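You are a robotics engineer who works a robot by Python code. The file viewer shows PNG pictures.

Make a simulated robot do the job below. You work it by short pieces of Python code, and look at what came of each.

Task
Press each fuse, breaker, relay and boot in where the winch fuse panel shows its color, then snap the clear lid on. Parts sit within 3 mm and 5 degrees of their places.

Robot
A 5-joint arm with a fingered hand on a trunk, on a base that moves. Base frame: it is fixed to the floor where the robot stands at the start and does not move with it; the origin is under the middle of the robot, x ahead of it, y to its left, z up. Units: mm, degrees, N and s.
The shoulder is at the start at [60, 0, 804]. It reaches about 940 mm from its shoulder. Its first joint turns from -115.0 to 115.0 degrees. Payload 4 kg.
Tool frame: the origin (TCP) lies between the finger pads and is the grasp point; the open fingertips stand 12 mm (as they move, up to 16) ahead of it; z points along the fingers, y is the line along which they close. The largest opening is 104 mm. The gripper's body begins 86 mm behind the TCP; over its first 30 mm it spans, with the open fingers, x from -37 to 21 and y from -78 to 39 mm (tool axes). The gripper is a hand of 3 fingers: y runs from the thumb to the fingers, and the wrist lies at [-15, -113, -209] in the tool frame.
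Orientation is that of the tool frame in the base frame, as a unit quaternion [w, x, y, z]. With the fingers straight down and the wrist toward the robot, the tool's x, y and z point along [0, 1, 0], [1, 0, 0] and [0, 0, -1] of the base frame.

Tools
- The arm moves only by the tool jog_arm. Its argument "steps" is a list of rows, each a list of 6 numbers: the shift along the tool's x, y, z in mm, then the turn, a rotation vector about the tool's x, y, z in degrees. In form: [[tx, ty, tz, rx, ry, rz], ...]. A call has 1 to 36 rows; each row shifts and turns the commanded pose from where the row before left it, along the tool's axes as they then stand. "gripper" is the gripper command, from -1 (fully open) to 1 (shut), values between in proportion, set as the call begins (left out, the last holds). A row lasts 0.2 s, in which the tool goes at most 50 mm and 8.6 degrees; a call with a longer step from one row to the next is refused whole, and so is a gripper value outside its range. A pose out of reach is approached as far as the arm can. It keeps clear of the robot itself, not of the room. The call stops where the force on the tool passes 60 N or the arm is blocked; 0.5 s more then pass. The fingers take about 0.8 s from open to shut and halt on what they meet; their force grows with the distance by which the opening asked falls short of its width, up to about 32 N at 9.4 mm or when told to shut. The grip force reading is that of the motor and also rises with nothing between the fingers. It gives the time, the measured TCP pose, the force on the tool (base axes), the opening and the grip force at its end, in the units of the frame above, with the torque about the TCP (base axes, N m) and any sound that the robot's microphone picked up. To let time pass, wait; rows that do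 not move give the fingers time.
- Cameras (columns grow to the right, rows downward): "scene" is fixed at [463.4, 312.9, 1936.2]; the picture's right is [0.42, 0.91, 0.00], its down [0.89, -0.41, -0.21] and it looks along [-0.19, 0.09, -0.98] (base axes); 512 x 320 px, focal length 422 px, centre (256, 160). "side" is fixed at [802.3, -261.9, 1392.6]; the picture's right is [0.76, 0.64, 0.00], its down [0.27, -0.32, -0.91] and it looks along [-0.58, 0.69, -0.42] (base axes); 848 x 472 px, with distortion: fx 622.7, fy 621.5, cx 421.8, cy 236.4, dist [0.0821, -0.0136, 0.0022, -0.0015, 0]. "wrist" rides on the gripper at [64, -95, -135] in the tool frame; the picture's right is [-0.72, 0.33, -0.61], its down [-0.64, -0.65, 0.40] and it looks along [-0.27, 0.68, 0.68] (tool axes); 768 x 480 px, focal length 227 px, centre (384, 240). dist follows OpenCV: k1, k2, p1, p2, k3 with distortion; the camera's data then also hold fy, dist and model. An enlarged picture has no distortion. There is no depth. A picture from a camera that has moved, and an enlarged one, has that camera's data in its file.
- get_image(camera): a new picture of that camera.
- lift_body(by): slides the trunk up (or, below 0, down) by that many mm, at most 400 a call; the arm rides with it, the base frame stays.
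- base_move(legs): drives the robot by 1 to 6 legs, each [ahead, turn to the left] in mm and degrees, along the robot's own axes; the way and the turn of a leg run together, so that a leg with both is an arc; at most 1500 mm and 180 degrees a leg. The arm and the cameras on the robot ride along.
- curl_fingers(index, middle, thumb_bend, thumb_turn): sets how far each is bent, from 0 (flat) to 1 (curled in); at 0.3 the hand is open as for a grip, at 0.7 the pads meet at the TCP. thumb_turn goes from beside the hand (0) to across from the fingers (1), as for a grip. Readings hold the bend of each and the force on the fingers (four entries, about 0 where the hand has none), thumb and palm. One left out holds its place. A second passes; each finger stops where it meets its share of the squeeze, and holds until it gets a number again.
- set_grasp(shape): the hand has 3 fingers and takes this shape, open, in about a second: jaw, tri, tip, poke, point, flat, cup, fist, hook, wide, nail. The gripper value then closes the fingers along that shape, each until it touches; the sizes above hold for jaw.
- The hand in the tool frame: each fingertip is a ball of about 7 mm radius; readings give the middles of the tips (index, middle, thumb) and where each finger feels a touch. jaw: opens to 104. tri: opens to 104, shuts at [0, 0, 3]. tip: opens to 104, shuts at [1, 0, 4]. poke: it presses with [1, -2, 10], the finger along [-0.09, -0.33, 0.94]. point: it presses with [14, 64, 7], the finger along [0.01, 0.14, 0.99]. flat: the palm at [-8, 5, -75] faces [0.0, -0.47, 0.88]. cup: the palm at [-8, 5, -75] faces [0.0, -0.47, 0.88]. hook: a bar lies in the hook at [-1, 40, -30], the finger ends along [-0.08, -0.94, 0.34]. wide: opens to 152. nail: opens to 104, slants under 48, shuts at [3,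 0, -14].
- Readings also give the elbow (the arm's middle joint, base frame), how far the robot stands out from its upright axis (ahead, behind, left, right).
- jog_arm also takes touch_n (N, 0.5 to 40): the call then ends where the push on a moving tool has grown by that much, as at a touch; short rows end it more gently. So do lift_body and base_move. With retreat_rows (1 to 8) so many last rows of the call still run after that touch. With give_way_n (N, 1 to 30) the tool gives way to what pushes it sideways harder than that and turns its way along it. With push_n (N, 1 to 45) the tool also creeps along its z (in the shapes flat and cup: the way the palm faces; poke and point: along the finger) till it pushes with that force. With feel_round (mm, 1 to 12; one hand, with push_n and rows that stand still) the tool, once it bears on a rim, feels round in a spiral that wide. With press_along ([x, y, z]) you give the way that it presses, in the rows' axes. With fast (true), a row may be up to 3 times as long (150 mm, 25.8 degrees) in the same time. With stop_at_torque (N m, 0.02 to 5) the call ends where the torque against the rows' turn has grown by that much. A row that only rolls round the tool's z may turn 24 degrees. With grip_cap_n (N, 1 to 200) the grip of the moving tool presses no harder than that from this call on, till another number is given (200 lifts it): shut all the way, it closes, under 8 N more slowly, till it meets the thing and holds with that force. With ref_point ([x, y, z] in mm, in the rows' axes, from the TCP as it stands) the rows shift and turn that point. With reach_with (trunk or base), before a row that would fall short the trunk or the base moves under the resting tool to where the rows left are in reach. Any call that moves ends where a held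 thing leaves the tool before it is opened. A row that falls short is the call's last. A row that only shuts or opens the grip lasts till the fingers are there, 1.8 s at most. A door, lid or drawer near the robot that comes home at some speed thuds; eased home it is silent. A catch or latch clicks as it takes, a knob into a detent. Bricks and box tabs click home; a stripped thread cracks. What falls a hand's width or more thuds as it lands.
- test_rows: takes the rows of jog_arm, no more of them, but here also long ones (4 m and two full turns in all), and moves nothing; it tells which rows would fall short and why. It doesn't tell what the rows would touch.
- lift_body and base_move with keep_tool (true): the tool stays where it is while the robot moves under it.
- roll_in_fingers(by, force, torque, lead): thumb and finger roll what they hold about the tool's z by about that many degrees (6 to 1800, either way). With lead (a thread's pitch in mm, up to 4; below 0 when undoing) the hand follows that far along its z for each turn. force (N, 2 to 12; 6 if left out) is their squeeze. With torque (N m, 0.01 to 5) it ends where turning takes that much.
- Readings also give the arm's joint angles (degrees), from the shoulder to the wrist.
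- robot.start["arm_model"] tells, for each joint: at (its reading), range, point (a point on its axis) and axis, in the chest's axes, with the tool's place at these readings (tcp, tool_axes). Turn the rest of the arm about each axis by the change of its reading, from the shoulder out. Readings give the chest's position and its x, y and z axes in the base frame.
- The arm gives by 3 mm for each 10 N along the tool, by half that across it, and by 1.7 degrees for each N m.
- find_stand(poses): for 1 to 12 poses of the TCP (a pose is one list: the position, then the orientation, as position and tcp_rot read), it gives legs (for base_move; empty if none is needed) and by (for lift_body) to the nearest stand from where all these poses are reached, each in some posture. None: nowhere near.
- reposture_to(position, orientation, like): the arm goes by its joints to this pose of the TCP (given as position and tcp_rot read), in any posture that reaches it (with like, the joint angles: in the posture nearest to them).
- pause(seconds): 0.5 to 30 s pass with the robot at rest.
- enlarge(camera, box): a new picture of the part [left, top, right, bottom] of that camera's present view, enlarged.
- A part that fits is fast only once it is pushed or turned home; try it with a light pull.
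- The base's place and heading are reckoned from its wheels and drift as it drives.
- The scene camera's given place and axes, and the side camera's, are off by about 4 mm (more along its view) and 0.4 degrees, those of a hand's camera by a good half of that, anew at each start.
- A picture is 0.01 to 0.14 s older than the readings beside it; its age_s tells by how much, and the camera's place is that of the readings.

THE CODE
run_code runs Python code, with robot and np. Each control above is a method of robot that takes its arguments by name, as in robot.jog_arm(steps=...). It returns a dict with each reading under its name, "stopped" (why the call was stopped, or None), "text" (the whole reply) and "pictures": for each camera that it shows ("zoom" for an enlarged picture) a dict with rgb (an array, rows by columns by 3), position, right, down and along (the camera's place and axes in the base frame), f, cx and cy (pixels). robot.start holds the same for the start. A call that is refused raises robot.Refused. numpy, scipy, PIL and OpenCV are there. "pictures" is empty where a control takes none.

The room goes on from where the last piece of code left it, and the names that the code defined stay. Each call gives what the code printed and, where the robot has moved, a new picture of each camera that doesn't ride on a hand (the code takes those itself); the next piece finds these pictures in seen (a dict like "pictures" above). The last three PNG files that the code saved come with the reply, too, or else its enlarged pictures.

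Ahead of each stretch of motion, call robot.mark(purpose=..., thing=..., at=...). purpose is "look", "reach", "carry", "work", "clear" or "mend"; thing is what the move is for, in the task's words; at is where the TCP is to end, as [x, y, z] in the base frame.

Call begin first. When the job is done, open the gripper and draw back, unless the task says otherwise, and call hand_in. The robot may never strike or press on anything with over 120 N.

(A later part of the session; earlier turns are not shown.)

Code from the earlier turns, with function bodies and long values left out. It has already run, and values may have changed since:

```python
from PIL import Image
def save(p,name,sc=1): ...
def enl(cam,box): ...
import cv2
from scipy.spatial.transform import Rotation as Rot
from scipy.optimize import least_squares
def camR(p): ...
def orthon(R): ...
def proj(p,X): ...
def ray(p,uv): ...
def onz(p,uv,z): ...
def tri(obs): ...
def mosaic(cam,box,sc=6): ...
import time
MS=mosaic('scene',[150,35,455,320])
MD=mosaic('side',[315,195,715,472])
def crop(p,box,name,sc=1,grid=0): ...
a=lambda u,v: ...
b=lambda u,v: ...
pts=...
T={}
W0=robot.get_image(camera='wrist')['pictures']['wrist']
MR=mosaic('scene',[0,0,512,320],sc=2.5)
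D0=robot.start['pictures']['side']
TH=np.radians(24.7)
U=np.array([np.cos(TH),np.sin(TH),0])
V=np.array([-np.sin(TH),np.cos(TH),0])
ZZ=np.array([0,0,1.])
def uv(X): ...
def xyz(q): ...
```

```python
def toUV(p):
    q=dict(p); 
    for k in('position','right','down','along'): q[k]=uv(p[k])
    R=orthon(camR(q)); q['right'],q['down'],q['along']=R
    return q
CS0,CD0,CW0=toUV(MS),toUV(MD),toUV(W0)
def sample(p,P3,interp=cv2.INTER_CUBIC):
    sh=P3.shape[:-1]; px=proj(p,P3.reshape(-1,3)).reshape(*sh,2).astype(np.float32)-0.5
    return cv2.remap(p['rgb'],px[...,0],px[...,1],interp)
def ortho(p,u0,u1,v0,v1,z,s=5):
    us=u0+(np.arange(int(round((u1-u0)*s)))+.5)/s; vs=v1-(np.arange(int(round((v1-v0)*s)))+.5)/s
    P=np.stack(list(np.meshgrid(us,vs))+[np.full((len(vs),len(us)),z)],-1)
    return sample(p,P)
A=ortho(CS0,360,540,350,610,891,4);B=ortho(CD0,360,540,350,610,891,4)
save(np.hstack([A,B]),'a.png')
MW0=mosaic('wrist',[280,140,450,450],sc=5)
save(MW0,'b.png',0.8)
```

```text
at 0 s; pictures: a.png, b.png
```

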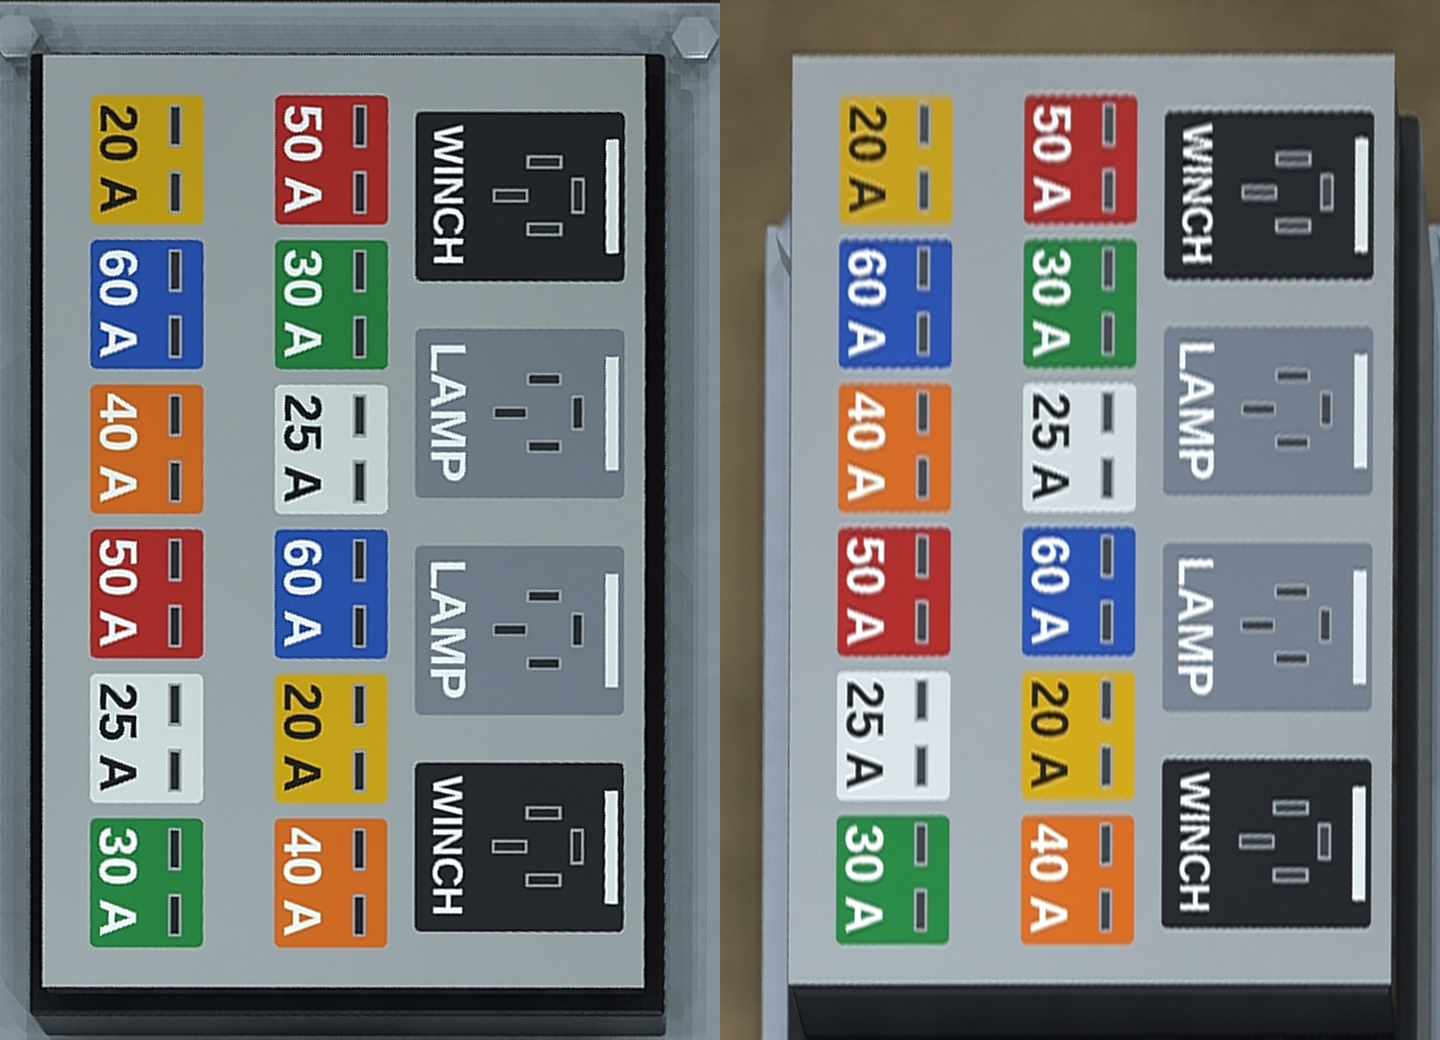

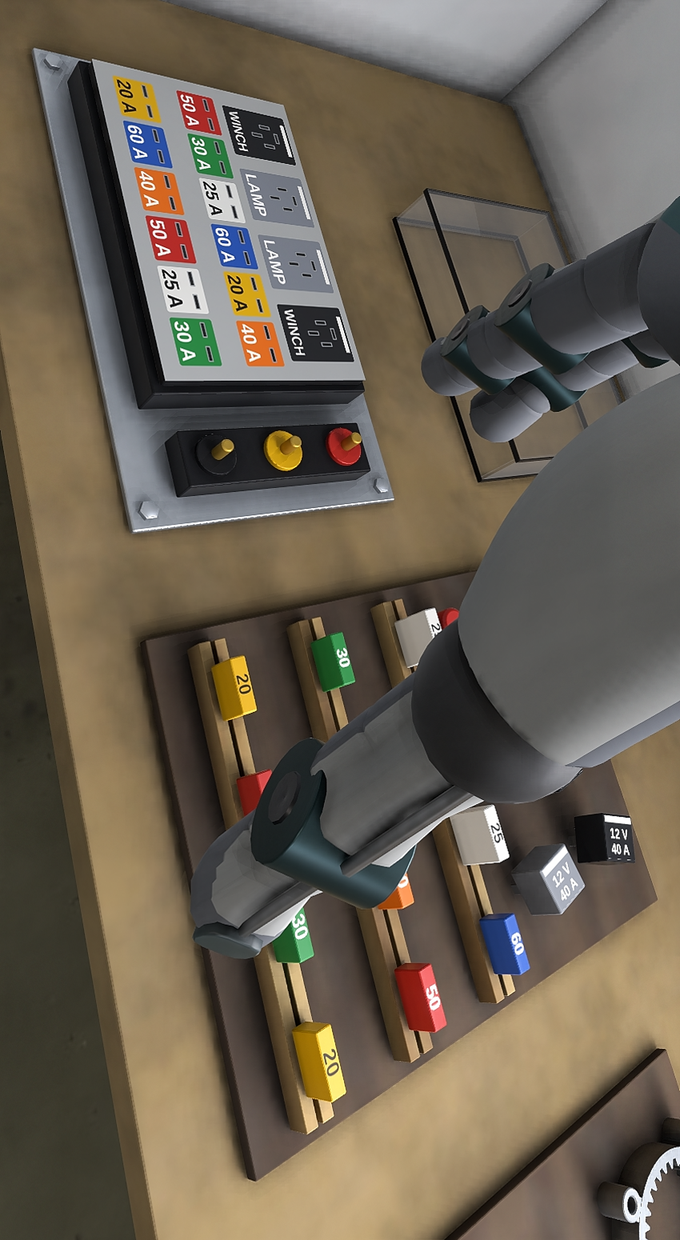

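```python
from scipy.ndimage import map_coordinates, gaussian_filter1d
from PIL import ImageDraw
PC=np.array([449.5,479.4,891.0])
def rect(cx,cy,w,h,z,yaw=0,inset=0):
    c,s=np.cos(np.radians(yaw)),np.sin(np.radians(yaw))
    P=[np.array([cx+c*a-s*b,cy+s*a+c*b,z]) for a,b in[(-w/2,-h/2),(w/2,-h/2),(w/2,h/2),(-w/2,h/2)]]
    E=[]
    for i in range(4):
        p,q=P[i],P[(i+1)%4]; d=(q-p)/np.linalg.norm(q-p); E.append((p+d*inset,q-d*inset))
    return E   # order: -v, +u, +v, -u
def panel_edges():
    E=rect(PC[0],PC[1],150,232,PC[2],inset=2)
    for r in(-42,4):
        for k in range(6): E+=rect(PC[0]+r-7,PC[1]-90+36*k,28,32,PC[2],inset=2.5)
    for k in range(4): E+=rect(PC[0]+44,PC[1]-81+54*k,52,42,PC[2],inset=2.5)
    return E
def moved(p,x):
    q=dict(p); R=camR(p)@Rot.from_rotvec(np.radians(x[3:6])).as_matrix().T
    q['right'],q['down'],q['along']=R; q['position']=p['position']+x[:3]; return q
def samples(E,step):
    idx=[];ts=[]
    for i,(a_,b_) in enumerate(E):
        n=max(2,int(np.linalg.norm(b_-a_)/step)); idx+=[i]*n; ts+=list((np.arange(n)+.5)/n)
    return np.array(idx),np.array(ts)
def epts(E,idx,ts):
    A=np.array([e[0] for e in E])[idx];B=np.array([e[1] for e in E])[idx]
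    return A+(B-A)*ts[:,None],(B-A)/np.linalg.norm(B-A,axis=1)[:,None]
def find_edges(p,E,rng,step=3,thr=4,sig=0.9):
    idx,ts=samples(E,step); P,D=epts(E,idx,ts)
    x=proj(p,P); t=proj(p,P+D*0.5)-x; t/=np.linalg.norm(t,axis=1)[:,None]; n=np.stack([-t[:,1],t[:,0]],1)
    s=np.arange(-rng-3,rng+3.01,0.5); img=p['rgb'].astype(np.float32)
    prof=0
    for o in(-1.5,0,1.5):
        g=(x[:,None,:]+n[:,None,:]*s[None,:,None]+t[:,None,:]*o-0.5).astype(np.float32)
        prof=prof+cv2.remap(img,g[...,0],g[...,1],cv2.INTER_LINEAR,borderMode=cv2.BORDER_REPLICATE)/3
    G=np.linalg.norm(gaussian_filter1d(prof,sig*2,axis=1,order=1,mode='nearest')*2,axis=2)
    Wt=G*np.exp(-0.5*(s/(rng*0.9))**2)[None]; Wt[:,np.abs(s)>rng]=0
    pk=np.zeros_like(G,bool); pk[:,1:-1]=(G[:,1:-1]>=G[:,:-2])&(G[:,1:-1]>G[:,2:])
    Wt=Wt*pk; j=np.clip(Wt.argmax(1),1,len(s)-2); r=np.arange(len(j))
    g0,g1,g2=G[r,j-1],G[r,j],G[r,j+1]; off=s[j]+0.25*(g0-g2)/np.minimum(g0-2*g1+g2,-1e-6)
    h,w=img.shape[:2]; depth=(P-p['position'])@p['along']
    ok=(Wt[r,j]>0)&(g1>thr)&(x[:,0]>4)&(x[:,0]<w-4)&(x[:,1]>4)&(x[:,1]<h-4)&(depth>10)
    return dict(idx=idx[ok],ts=ts[ok],x=(x+n*off[:,None])[ok],n=n[ok],g=g1[ok])
def eres(p,E,m):
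    if len(m['idx'])==0: return np.zeros(0)
    P,_=epts(E,m['idx'],m['ts']); return ((proj(p,P)-m['x'])*m['n']).sum(1)
def overlay(p,E,box=None,sc=1,col=(255,0,255),pts=None):
    im=Image.fromarray(p['rgb'])
    if box is None: box=[0,0,im.width,im.height]
    l,t,r,b=[int(v) for v in box]; im=im.crop((l,t,r,b)); im=im.resize((int(im.width*sc),int(im.height*sc)),Image.BICUBIC)
    A=np.array(im).copy()
    for e in E:
        if min((np.array(e)-p['position'])@p['along'])<10: continue
        q=((proj(p,np.array(e))-[l,t])*sc-0.5)*16
        if np.abs(q).max()<1e6: cv2.line(A,tuple(int(v) for v in q[0]),tuple(int(v) for v in q[1]),col,1,cv2.LINE_AA,4)
    if pts is not None:
        for q in (proj(p,pts)-[l,t])*sc: cv2.drawMarker(A,(int(q[0]),int(q[1])),(0,255,0),cv2.MARKER_CROSS,12,1)
    return A
# coarse: clicked points
sa=lambda u,v:(50+u/1.1,700+v/1.1); sb=lambda u,v:(50+u/.8,620+v/.8); sw=lambda u,v:(u/.8,v/.8)
CWm=toUV(MW0)
cams0=[CS0,CD0,CWm]
pc=lambda a_,b_:PC+[a_,b_,0]
known=[(pc(-75,116),pts['c_far_l']+(sw(92,60),)),(pc(75,116),pts['c_far_r']+(sw(283,104),)),(pc(75,-116),pts['c_near_r']+(sw(362,380),)),(pc(-75,-116),pts['c_near_l']+(sw(163,380),))]
trayobs=[(sa(458,27),sb(321,80),sw(142,641)),(sa(24,513),sb(14,582),sw(252,1178)),(sa(1109,577),sb(1358,236),None),(sa(685,1105),None,sw(657,900))]
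def f(x):
    cs=[moved(c,x[6*i:6*i+6]) for i,c in enumerate(cams0)]; r=[]
    for X,o in known:
        for c,u_ in zip(cs,o): r+=list(proj(c,X)[0]-u_)
    for j,o in enumerate(trayobs):
        X=[x[19+2*j],x[20+2*j],x[18]]
        for c,u_ in zip(cs,o):
            if u_ is not None: r+=list(proj(c,X)[0]-u_)
    for i in range(3): r+=list(x[6*i:6*i+3]/8)+list(x[6*i+3:6*i+6]/0.5)
    return np.array(r)
x0=np.r_[np.zeros(18),862,344,226,342,-24,670,224,670,-25]
s=least_squares(f,x0); print(s.x[:18].reshape(3,6).round(2),s.x[18:].round(1),np.abs(s.fun[:-18]).max())
cams=[moved(c,s.x[6*i:6*i+6]) for i,c in enumerate(cams0)]
A=ortho(cams[0],330,680,-40,240,876,4)
save(A,'a.png')
save(overlay(cams[1],panel_edges(),[500,20,1460,760],1.3),'b.png')
```

```text
[[-0.96  4.63  4.38 -0.28 -0.26  0.02]
 [ 0.26  0.91 -3.13  0.1   0.11  0.16]
 [ 0.68  1.52 -0.52 -0.13  0.25  0.29]] [862.8 344.7 223.1 344.4 -26.4 674.3 223.  674.4 -26.8] 2.2210238774366644
at 0 s; pictures: a.png, b.png
```

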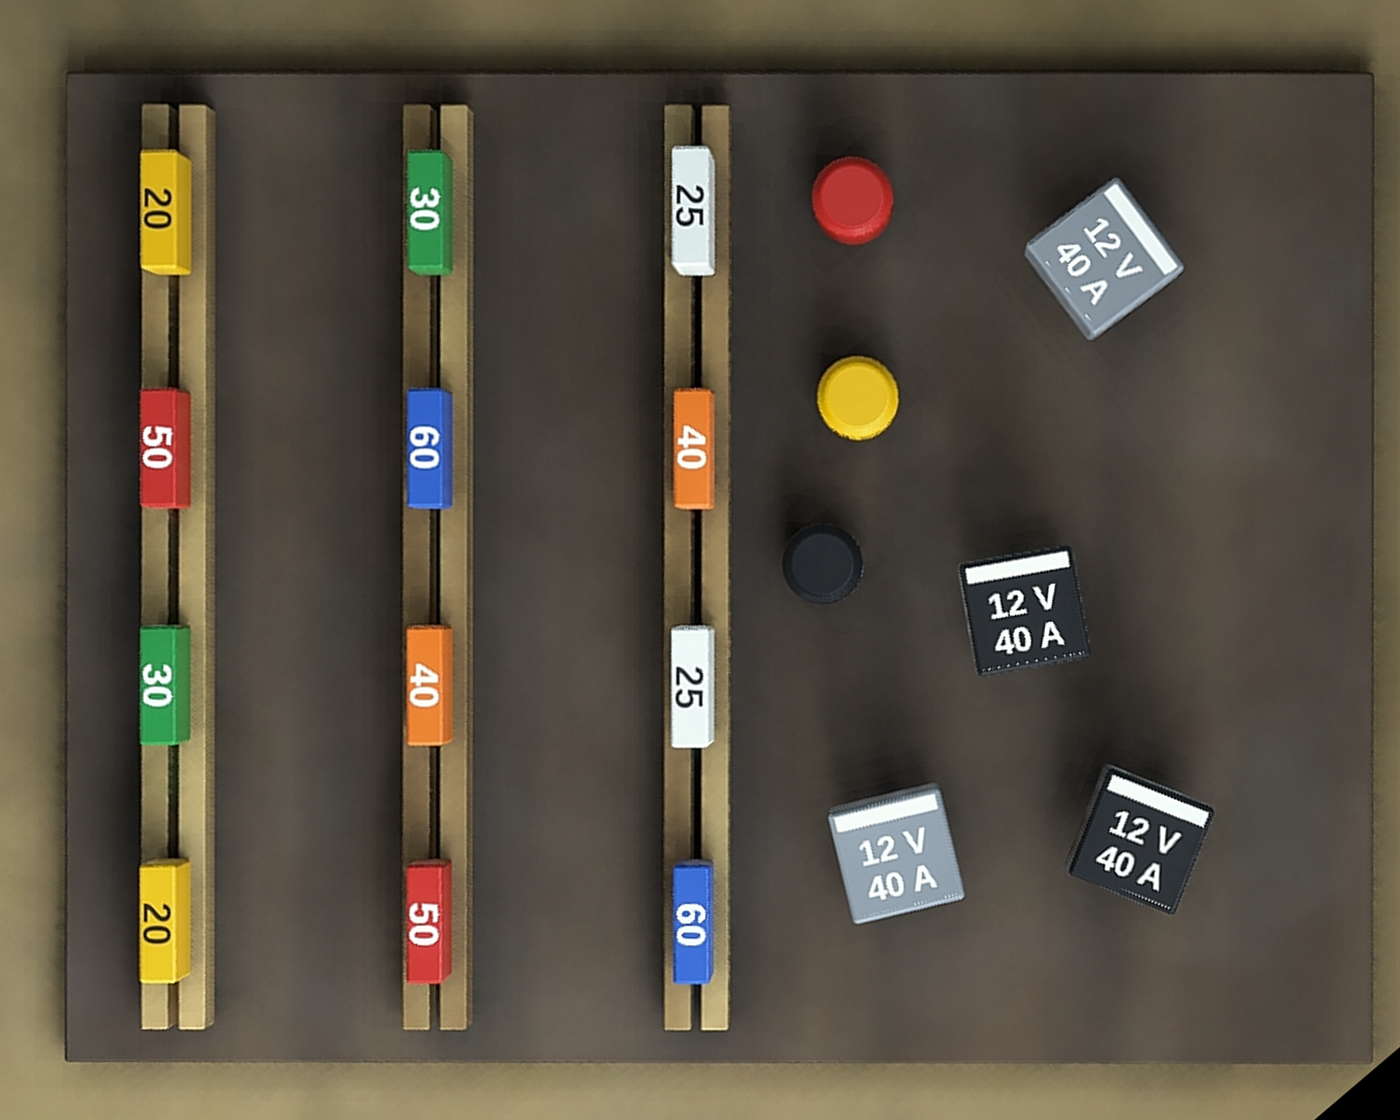

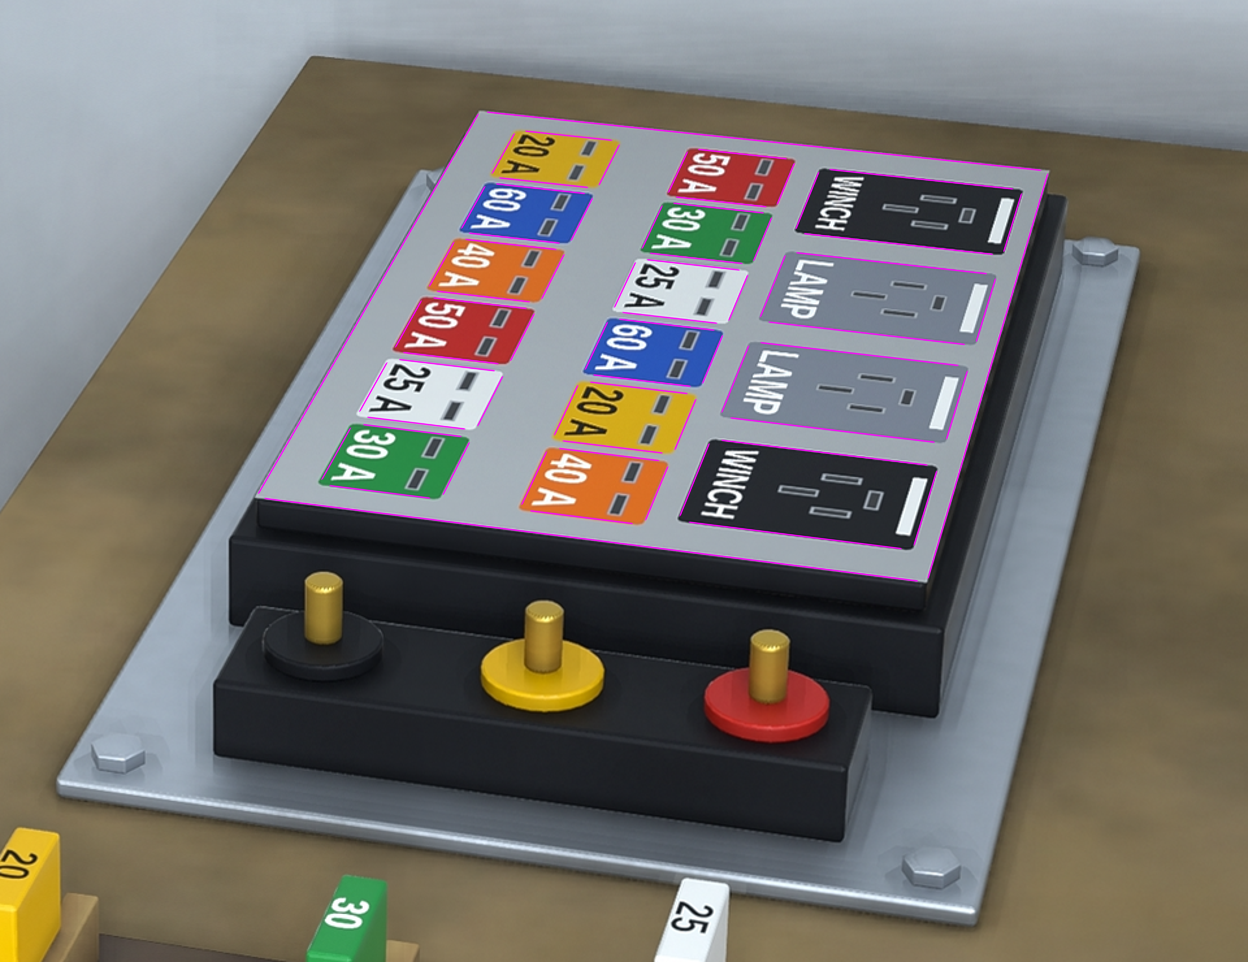

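```python
for nm,o in dict(rack1L=(sa(76,531),sb(105,527)),rack3R=(sa(367,790),sb(665,630)),rack3Rfar=(sa(768,314),sb(822,133)),
  f20_far=(sa(458,93),sb(372,30)),f20n=(sa(97,505),sb(134,424)),w25=(sa(722,313),sb(782,61)),
  gA1=(sa(934,516),sb(1137,154)),gA2=(sa(932,596),sb(1188,201)),gB1=(sa(514,720),sb(811,440)),gB2=(sa(581,753),sb(921,442)),
  kA1=(sa(690,651),sb(968,320)),kA2=(sa(753,691),sb(1070,324)),kB1=(sa(679,821),sb(1090,462)),kB2=(sa(713,895),sb(1188,502)),
  bR=(sa(791,413),sb(912,167)),bY=(sa(709,518),sb(893,259)),bK=(sa(619,588),sb(839,340))).items():
    X,r=tri([(cams[0],o[0]),(cams[1],o[1])]);print(nm,X.round(1),np.round(r,2))
sc_=lambda u,v:(1050+u/1.2,570+v/1.2)
crop(MD,[1550,150,2400,920],'a.png',1.4)
for k in ['studK','studY','studR','pl_nl','pl_nr','pl_fr']:
    X,r=tri([(cams[0],pts[k][0]),(cams[1],pts[k][1])]);print(k,X.round(1),np.round(r,2))
```

```text
rack1L [366.4 -17.2 878.1] [0.07 0.07]
rack3R [512.2 -16.7 879.2] [0.03 0.03]
rack3Rfar [511.9 214.2 876.8] [0.05 0.05]
f20_far [369.6 199.9 899.4] [0.62 0.62]
f20n [369.8  -2.9 900.5] [0.11 0.11]
w25 [500.2 199.8 909.6] [0.37 0.37]
gA1 [607.4 194.2 898.6] [0.26 0.26]
gA2 [624.2 171.1 900.3] [0.63 0.63]
gB1 [537.4  38.5 899.4] [0.19 0.19]
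gB2 [564.   45.5 899.1] [0.64 0.64]
kA1 [570.   98.7 900. ] [0.09 0.09]
kA2 [596.6 102.7 901.1] [0.06 0.06]
kB1 [606.3  50.3 898.1] [0.39 0.39]
kB2 [631.5  38.7 900.3] [0.15 0.15]
bR [542.7 190.3 885.1] [0.06 0.06]
bY [544.3 140.4 886.3] [0.01 0.01]
bK [535.5  99.1 886.2] [0.05 0.05]
studK [401.3 319.  896.9] [0.07 0.07]
studY [449.1 319.1 896.9] [0.05 0.05]
studR [497.3 319.2 896.8] [0.07 0.07]
pl_nl [351.7 284.5 858.9] [0.14 0.14]
pl_nr [546.9 284.8 859.5] [0.23 0.23]
pl_fr [547.2 625.5 858.8] [0.34 0.34]
at 0 s; pictures: a.png
```

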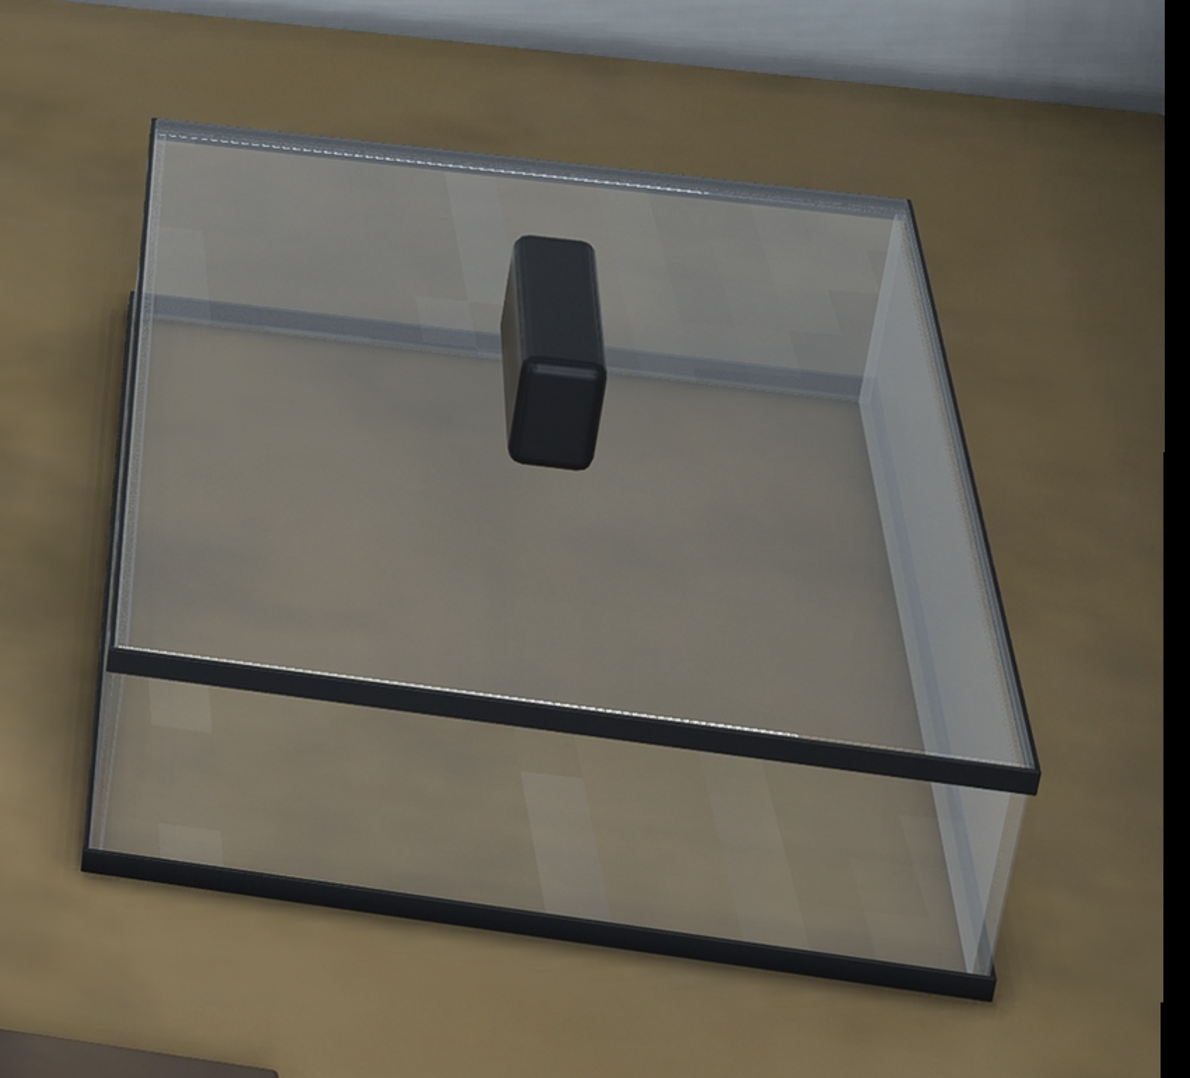

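```python
def Rz(d): return Rot.from_euler('z',d,degrees=True).as_matrix()
def box(c,size,R=None): return dict(c=np.array(c,float),h=np.array(size,float)/2,R=np.eye(3) if R is None else R)
def box_edges(bx,campos,inset=1.2,bottom=True,rad=0.0):
    c,h,R=bx['c'],bx['h'],bx['R']; e=R.T@(campos-c); E=[]
    for ax in range(3):
        i,j=[k for k in range(3) if k!=ax]
        for si in(-1,1):
            for sj in(-1,1):
                fi,fj=si*e[i]>h[i],sj*e[j]>h[j]
                if not(fi or fj): continue
                if not bottom and ax!=2 and j==2 and sj<0: continue
                p=np.zeros(3);p[i]=si*(h[i]-rad*.29);p[j]=sj*(h[j]-rad*.29);q=p.copy();p[ax]=-(h[ax]-inset);q[ax]=h[ax]-inset
                E.append((c+R@p,c+R@q))
    return E
def occluded(P,campos,boxes,marg=0.8):
    out=np.zeros(len(P),bool)
    for bx in boxes:
        o=bx['R'].T@(campos-bx['c']); Q=(P-bx['c'])@bx['R']; d=Q-o; h=bx['h']+bx.get('m',marg)
        with np.errstate(divide='ignore',invalid='ignore'):
            t1=(-h-o)/d;t2=(h-o)/d
        tn=np.minimum(t1,t2).max(1);tf=np.maximum(t1,t2).min(1)
        inside=(np.abs(Q)<=h+1e-6).all(1)
        out|=(tn<tf)&(tn<1)&(tf>0)&~inside
    return out
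def filt(m,keep): return {k:v[keep] for k,v in m.items()}
def measure(p,E,rng,occ=(),step=3,**kw):
    m=find_edges(p,E,rng,step,**kw)
    if len(m['idx'])==0: return m
    P,_=epts(E,m['idx'],m['ts']); return filt(m,~occluded(P,p['position'],occ))
FN=[['Y','R','G','Y'],['G','B','O','R'],['W','O','W','B']]  # far -> near
par=dict(tu=509.4,tv=98.3,tz=863.,tyaw=0.,r0=374.4,r1=439.4,r2=504.4,rz=878.,rw=15.5,rg=3.,rl=232.,fl=29.2,fw=8.9,fh=21.6,bh=32.,relw=28.,relh=25.,relz=899.5,
  pu=449.3,pv=455.2,pw=196.,pl=341.,pz=859.)
for i in range(3):
    for j in range(4): par[f'fu{i}{j}']=0.;par[f'fv{i}{j}']=98.3+87-58*j
for nm,(p1,p2) in dict(gA=((607.4,194.2),(624.2,171.1)),gB=((537.4,38.5),(564,45.5)),kA=((570,98.7),(596.6,102.7)),kB=((606.3,50.3),(631.5,38.7))).items():
    p1,p2=np.array(p1),np.array(p2);d=(p2-p1)/np.linalg.norm(p2-p1);n=np.array([-d[1],d[0]]);c=(p1+p2)/2-14*n
    par[nm+'u'],par[nm+'v'],par[nm+'y']=c[0],c[1],np.degrees(np.arctan2(n[1],n[0]))
def world(q):
    B={}
    B['tray']=box([q['tu'],q['tv'],q['tz']-4],[330,250,8],Rz(q['tyaw']))
    B['plate']=box([q['pu'],q['pv'],q['pz']-2],[q['pw'],q['pl'],4])
    for i in range(3):
        w=(q['rw']-q['rg'])/2
        for s_ in(-1,1): B[f'rail{i}{s_}']=box([q[f'r{i}']+s_*(q['rg']+w)/2,q['tv'],(q['rz']+q['tz'])/2],[w,q['rl'],q['rz']-q['tz']])
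        for j in range(4):
            h=q['bh'] if FN[i][j]=='W' else q['fh']
            B[f'f{i}{j}']=box([q[f'r{i}']+q[f'fu{i}{j}'],q[f'fv{i}{j}'],q['rz']+h/2],[q['fw'],q['fl'],h])
    for nm in('gA','gB','kA','kB'): B[nm]=box([q[nm+'u'],q[nm+'v'],q['relz']-q['relh']/2],[q['relw'],q['relw'],q['relh']],Rz(q[nm+'y']))
    return B
OCCFIX=[box([449.5,479.4,875],[160,242,32]),box([449.3,319,872],[128,32,26]),box([542.7,190.3,874],[21,21,24]),box([544.3,140.4,874],[21,21,24]),box([535.5,99.1,874],[21,21,24])]
def wedges(B,campos):
    E=list(panel_edges())
    for k,bx in B.items():
        if k in('tray','plate'): E+=rect(bx['c'][0],bx['c'][1],2*bx['h'][0],2*bx['h'][1],bx['c'][2]+bx['h'][2],np.degrees(np.arctan2(bx['R'][1,0],bx['R'][0,0])),3)
        elif k.startswith('rail'): E+=box_edges(bx,campos,bottom=False)
        else: E+=box_edges(bx,campos,rad=0.8)
    return E
keys=list(par); xq=np.array([par[k] for k in keys]); xq0=xq.copy(); xc=s.x[:18].copy()
def handmask_w(m):  # start wrist picture: leave out the hand
    poly=np.array([(680,190),(415,340),(460,440),(520,480),(450,620),(400,680),(260,760),(180,890),(200,965),(270,965),(420,915),(490,815),(680,730)])/0.8
    return np.array([cv2.pointPolygonTest(poly.astype(np.float32),(float(a_),float(b_)),False)<0 for a_,b_ in m['x']])
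for it,rng in enumerate([5,3,2.5]):
    q=dict(zip(keys,xq));B=world(q);cs=[moved(c,xc[6*i:6*i+6]) for i,c in enumerate(cams0)]
    cp=[c['position'].copy() for c in cs]; B0=B
    ms=[measure(c,wedges(B,c['position']),rng,list(B.values())+OCCFIX,step=3) for c in cs]
    ms[2]=filt(ms[2],handmask_w(ms[2]))
    def f(x):
        q=dict(zip(keys,x[18:]));B=world(q);r=[]
        for i,c in enumerate(cams0):
            r.append(eres(moved(c,x[6*i:6*i+6]),wedges(B,cp[i]),ms[i]))
        r.append(x[:18]/np.tile([8,8,8,.5,.5,.5],3)); r.append((x[18:]-xq0)/2)
        return np.concatenate(r)
    s2=least_squares(f,np.r_[xc,xq],loss='cauchy',f_scale=0.5,max_nfev=15,diff_step=None,x_scale=1.0)
    xc,xq=s2.x[:18],s2.x[18:]; print(len(s2.fun),np.median(np.abs(s2.fun)))
print(xc.reshape(3,6).round(2)); par=dict(zip(keys,xq)); print({k:round(float(v),2) for k,v in par.items()})
CS,CD,CWs=[moved(c,xc[6*i:6*i+6]) for i,c in enumerate(cams0)]
B=world(par)
save(overlay(CD,wedges(B,CD['position']),[50,620,1800,1662],0.9),'a.png')
save(overlay(CS,wedges(B,CS['position']),[50,700,1100,1710],1.1),'b.png')
```

```text
Traceback (most recent call last):
  File "code10", line 74, in <module>
    s2=least_squares(f,np.r_[xc,xq],loss='cauchy',f_scale=0.5,max_nfev=15,diff_step=None,x_scale=1.0)
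  File "code10", line 71, in f
    r.append(eres(moved(c,x[6*i:6*i+6]),wedges(B,cp[i]),ms[i]))
             ~~~~^^^^^^^^^^^^^^^^^^^^^^^^^^^^^^^^^^^^^^^^^^^^^
  File "code8", line 47, in eres
    P,_=epts(E,m['idx'],m['ts']); return ((proj(p,P)-m['x'])*m['n']).sum(1)
        ~~~~^^^^^^^^^^^^^^^^^^^^
  File "code8", line 27, in epts
    A=np.array([e[0] for e in E])[idx];B=np.array([e[1] for e in E])[idx]
      ~~~~~~~~~~~~~~~~~~~~~~~~~~~^^^^^
IndexError: index 250 is out of bounds for axis 0 with size 250
at 0 s; pictures: none, as the robot has not moved
```

```python
def box_edges(bx,campos,inset=1.2,bottom=True,rad=0.0,ref=None):
    c,h,R=bx['c'],bx['h'],bx['R']; rf=bx if ref is None else ref
    e=rf['R'].T@(campos-rf['c']); hr=rf['h']; E=[]
    for ax in range(3):
        i,j=[k for k in range(3) if k!=ax]
        for si in(-1,1):
            for sj in(-1,1):
                fi,fj=si*e[i]>hr[i],sj*e[j]>hr[j]
                if not(fi or fj): continue
                if not bottom and ax!=2 and j==2 and sj<0: continue
                p=np.zeros(3);p[i]=si*(h[i]-rad*.29);p[j]=sj*(h[j]-rad*.29);q=p.copy();p[ax]=-(h[ax]-inset);q[ax]=h[ax]-inset
                E.append((c+R@p,c+R@q))
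    return E
PE=panel_edges()
def wedges(B,campos,B0=None):
    E=list(PE)
    for k,bx in B.items():
        ref=None if B0 is None else B0[k]
        if k in('tray','plate'): E+=rect(bx['c'][0],bx['c'][1],2*bx['h'][0],2*bx['h'][1],bx['c'][2]+bx['h'][2],np.degrees(np.arctan2(bx['R'][1,0],bx['R'][0,0])),3)
        elif k.startswith('rail'): E+=box_edges(bx,campos,bottom=False,ref=ref)
        else: E+=box_edges(bx,campos,rad=0.8,ref=ref)
    return E
t0=time.time()
for it,rng in enumerate([5,3,2.5]):
    q=dict(zip(keys,xq));B=world(q);cs=[moved(c,xc[6*i:6*i+6]) for i,c in enumerate(cams0)]
    cp=[c['position'].copy() for c in cs]; B0=B
    ms=[measure(c,wedges(B,c['position']),rng,list(B.values())+OCCFIX,step=3) for c in cs]
    ms[2]=filt(ms[2],handmask_w(ms[2]))
    def f(x):
        q=dict(zip(keys,x[18:]));B=world(q);r=[]
        for i,c in enumerate(cams0):
            r.append(eres(moved(c,x[6*i:6*i+6]),wedges(B,cp[i],B0),ms[i]))
        r.append(x[:18]/np.tile([8,8,8,.5,.5,.5],3)); r.append((x[18:]-xq0)/2)
        return np.concatenate(r)
    s2=least_squares(f,np.r_[xc,xq],loss='cauchy',f_scale=0.5,max_nfev=12)
    xc,xq=s2.x[:18],s2.x[18:]; print(len(s2.fun),np.median(np.abs(s2.fun)),time.time()-t0)
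print(xc.reshape(3,6).round(2)); par=dict(zip(keys,xq)); print({k:round(float(v),2) for k,v in par.items()})
CS,CD,CWs=[moved(c,xc[6*i:6*i+6]) for i,c in enumerate(cams0)]
B=world(par)
save(overlay(CD,wedges(B,CD['position']),[50,620,1800,1662],0.9),'a.png')
save(overlay(CS,wedges(B,CS['position']),[50,700,1100,1710],1.1),'b.png')
```

```text
8348 0.41757724529906176 7.4821367263793945
8245 0.22003160057296373 16.092000246047974
8243 0.21837011417016122 26.877344131469727
[[ 2.55  7.31  0.82 -0.36 -0.08  0.08]
 [ 0.46  3.47 -3.28  0.06  0.09  0.2 ]
 [-2.53  3.16 -4.98 -0.1  -0.14  0.21]]
{'tu': 509.67, 'tv': 98.93, 'tz': 862.82, 'tyaw': 0.01, 'r0': 374.59, 'r1': 439.59, 'r2': 504.61, 'rz': 878.11, 'rw': 15.9, 'rg': 2.64, 'rl': 229.84, 'fl': 28.59, 'fw': 9.19, 'fh': 22.07, 'bh': 32.12, 'relw': 28.13, 'relh': 25.02, 'relz': 900.0, 'pu': 449.69, 'pv': 454.46, 'pw': 195.85, 'pl': 339.77, 'pz': 858.87, 'fu00': -0.07, 'fv00': 186.15, 'fu01': -0.08, 'fv01': 128.0, 'fu02': -0.07, 'fv02': 69.95, 'fu03': -0.1, 'fv03': 11.99, 'fu10': -0.03, 'fv10': 186.22, 'fu11': -0.04, 'fv11': 127.87, 'fu12': -0.03, 'fv12': 69.9, 'fu13': -0.09, 'fv13': 12.06, 'fu20': -0.04, 'fv20': 186.45, 'fu21': -0.03, 'fv21': 127.87, 'fu22': -0.02, 'fv22': 70.01, 'fu23': -0.04, 'fv23': 11.89, 'gAu': 604.81, 'gAv': 174.61, 'gAy': 36.38, 'gBu': 554.37, 'gBv': 28.8, 'gBy': 103.71, 'kAu': 585.54, 'kAv': 88.42, 'kAy': 100.09, 'kBu': 614.0, 'kBv': 32.15, 'kBy': 68.39}
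at 0 s; pictures: a.png, b.png
```

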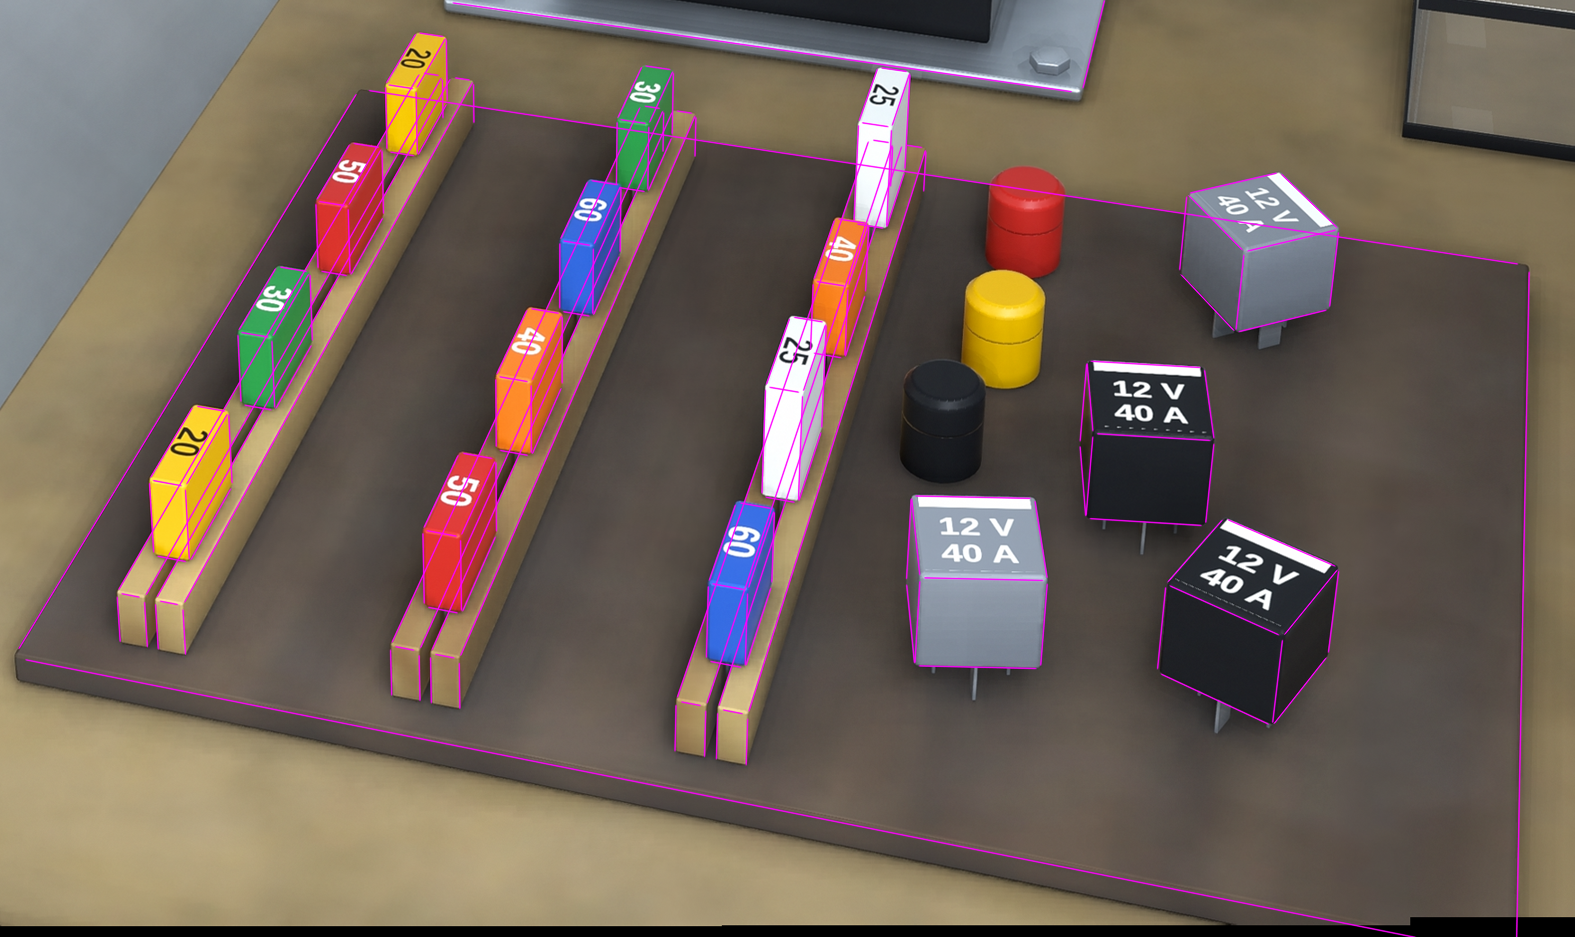

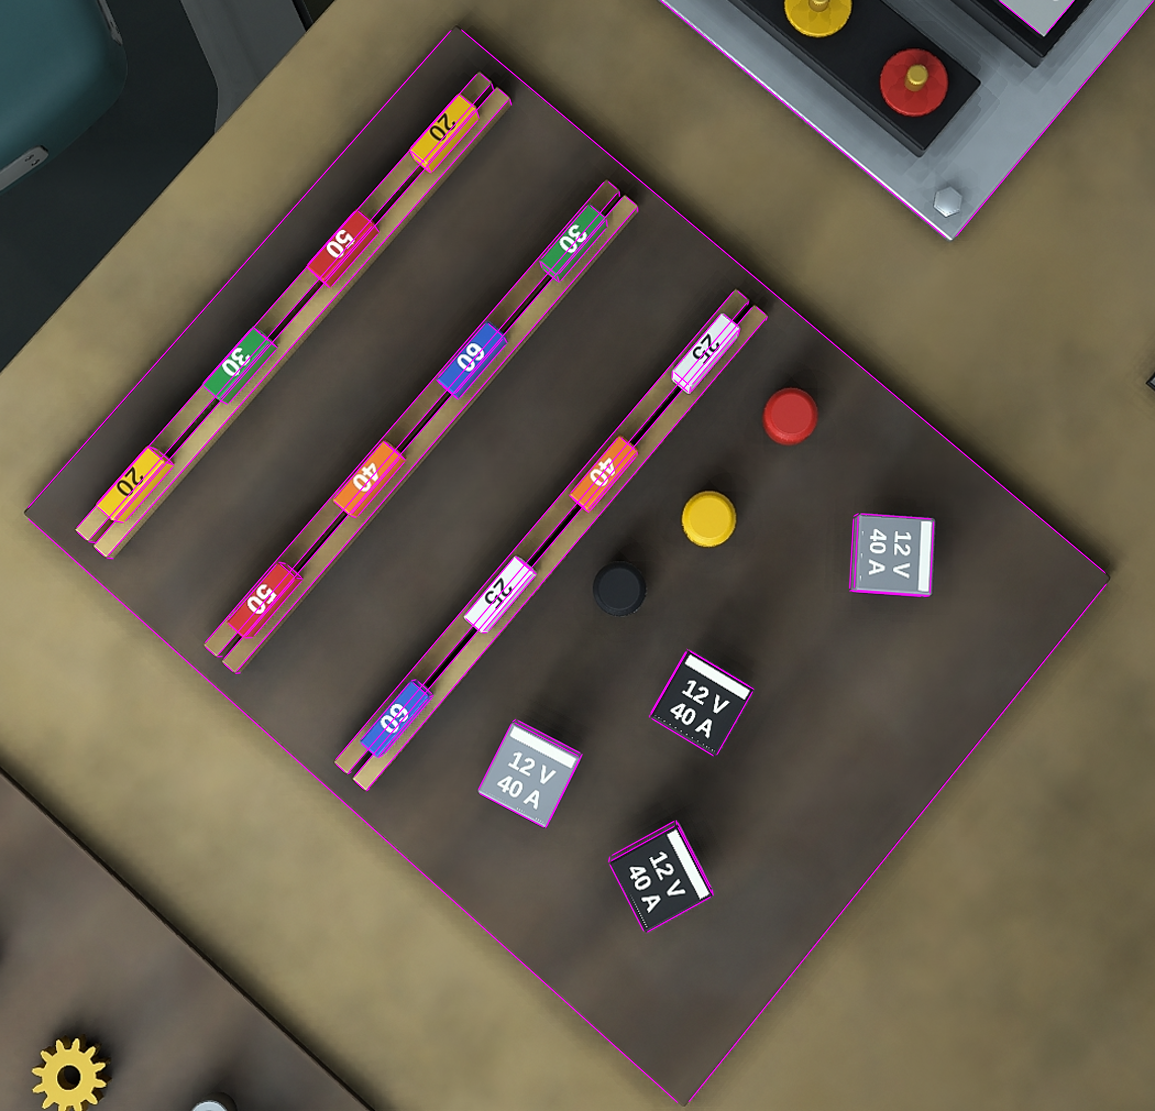

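```python
AM=robot.start['arm_model']
JI=[0,1,3,5,6]
Q0=np.array(AM['at'])[JI]; AP=np.array(AM['point'])[JI]; AX=np.array(AM['axis'])[JI]; AX/=np.linalg.norm(AX,axis=1)[:,None]
TCP0=np.array(AM['tcp']); RT0=orthon(np.array(AM['tool_axes']).T)
def q2R(q): return Rot.from_quat([q[1],q[2],q[3],q[0]]).as_matrix()
def R2q(R): x=Rot.from_matrix(R).as_quat(); return [x[3],x[0],x[1],x[2]]
def fk(q):
    p=TCP0.copy();R=RT0.copy()
    for i in range(4,-1,-1):
        M=Rot.from_rotvec(AX[i]*np.radians(q[i]-Q0[i])).as_matrix(); p=AP[i]+M@(p-AP[i]); R=M@R
    return p,R
def chest(r): return np.array(r['chest position']),orthon(np.array(r['chest axes']).T)
def pose(r): return np.array(r['position'],float),q2R(r['tcp_rot'])
def jq(r): return np.array(r['joint angles'])[JI]
def rv(R): return np.degrees(Rot.from_matrix(R).as_rotvec())
def RV(v): return Rot.from_rotvec(np.radians(v)).as_matrix()
last=robot.start
cp_,cR_=chest(last); p,R=fk(jq(last)); print(cp_+cR_@p,pose(last)[0],rv(cR_@R@pose(last)[1].T))
p,R=fk([0,0,90,53,0]); print(p,R.round(4))
print('roll axis in tool',RT0.T@AX[4], RT0.T@(AP[4]-TCP0), RT0.T@(AP[3]-TCP0))
def ik_pp(pc_,pitch,roll,q0):
    # position in chest frame, pitch sum and roll -> joints
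    f=lambda x: fk([x[0],x[1],x[2],pitch-x[1]-x[2],roll])[0]-pc_
    s=least_squares(f,np.array(q0[:3],float)); x=s.x
    return np.array([x[0],x[1],x[2],pitch-x[1]-x[2],roll]),np.abs(s.fun).max()
for r_,z in[(435,900),(435,980),(375,900),(375,980),(570,900),(700,900),(760,900),(350,1200)]:
    print(r_,z,ik_pp(np.array([60,-r_,z-804.]),143,0,[90,10,90]))
# zooms of the fingertips in the fixed cameras
tips=pose(last)[0]+np.array(last['fingertips'])@pose(last)[1].T
zs=mosaic('scene',[112,60,212,118]); zd=mosaic('side',[235,50,376,129])
def ascam(z,C):
    q=dict(C); q.update(rgb=z['rgb'],f=z['f'],cx=z['cx'],cy=z['cy']); return q
save(overlay(ascam(zs,CS),[],sc=2,pts=uv(tips)),'a.png');save(overlay(ascam(zd,CD),[],sc=1.5,pts=uv(tips)),'b.png')
save(overlay(CWm,[],sc=0.8,pts=uv(tips)),'c.png')
```

```text
[ 143.80366939  262.43920658 1202.94114164] [ 143.7  261.9 1203.5] [ 0.00940754 -0.0736871   0.06177326]
[565.49592264  15.01275662 167.55917613] [[ 0.e+00  1.e+00  1.e-04]
 [ 1.e+00 -0.e+00  1.e-04]
 [ 1.e-04  1.e-04 -1.e+00]]
roll axis in tool [4.53246377e-05 6.01797677e-01 7.98648580e-01] [ -15.13777772  -71.32037865 -153.36619991] [ -15.15087351 -113.46776426 -209.27476557]
435 900 (array([ 91.99561895, -11.96366427, 113.53501488,  41.4286494 ,
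         0.        ]), np.float64(2.2737367544323206e-13))
435 980 (array([ 91.99497661, -11.76001879, 100.46722295,  54.29279584,
         0.        ]), np.float64(6.394884621840902e-14))
375 900 (array([ 92.31515177, -22.40070325, 122.0801479 ,  43.32055535,
         0.        ]), np.float64(1.7053025658242404e-13))
375 980 (array([ 92.31441328, -21.75400025, 108.70717254,  56.04682771,
         0.        ]), np.float64(2.5579538487363607e-13))
570 900 (array([91.52278892, 10.78601827, 88.62850898, 43.58547275,  0.        ]), np.float64(1.8758328224066645e-11))
700 900 (array([91.23992253, 37.02128379, 49.82819812, 56.1505181 ,  0.        ]), np.float64(7.958078640513122e-13))
760 900 (array([91.16517993, 58.43154921, 12.29622121, 72.27222957,  0.        ]), np.float64(15.082647514131281))
350 1200 (array([92.4777093 , -6.93960263, 55.23806902, 94.7015336 ,  0.        ]), np.float64(1.1368683772161603e-13))
at 0 s; pictures: a.png, b.png, c.png
```

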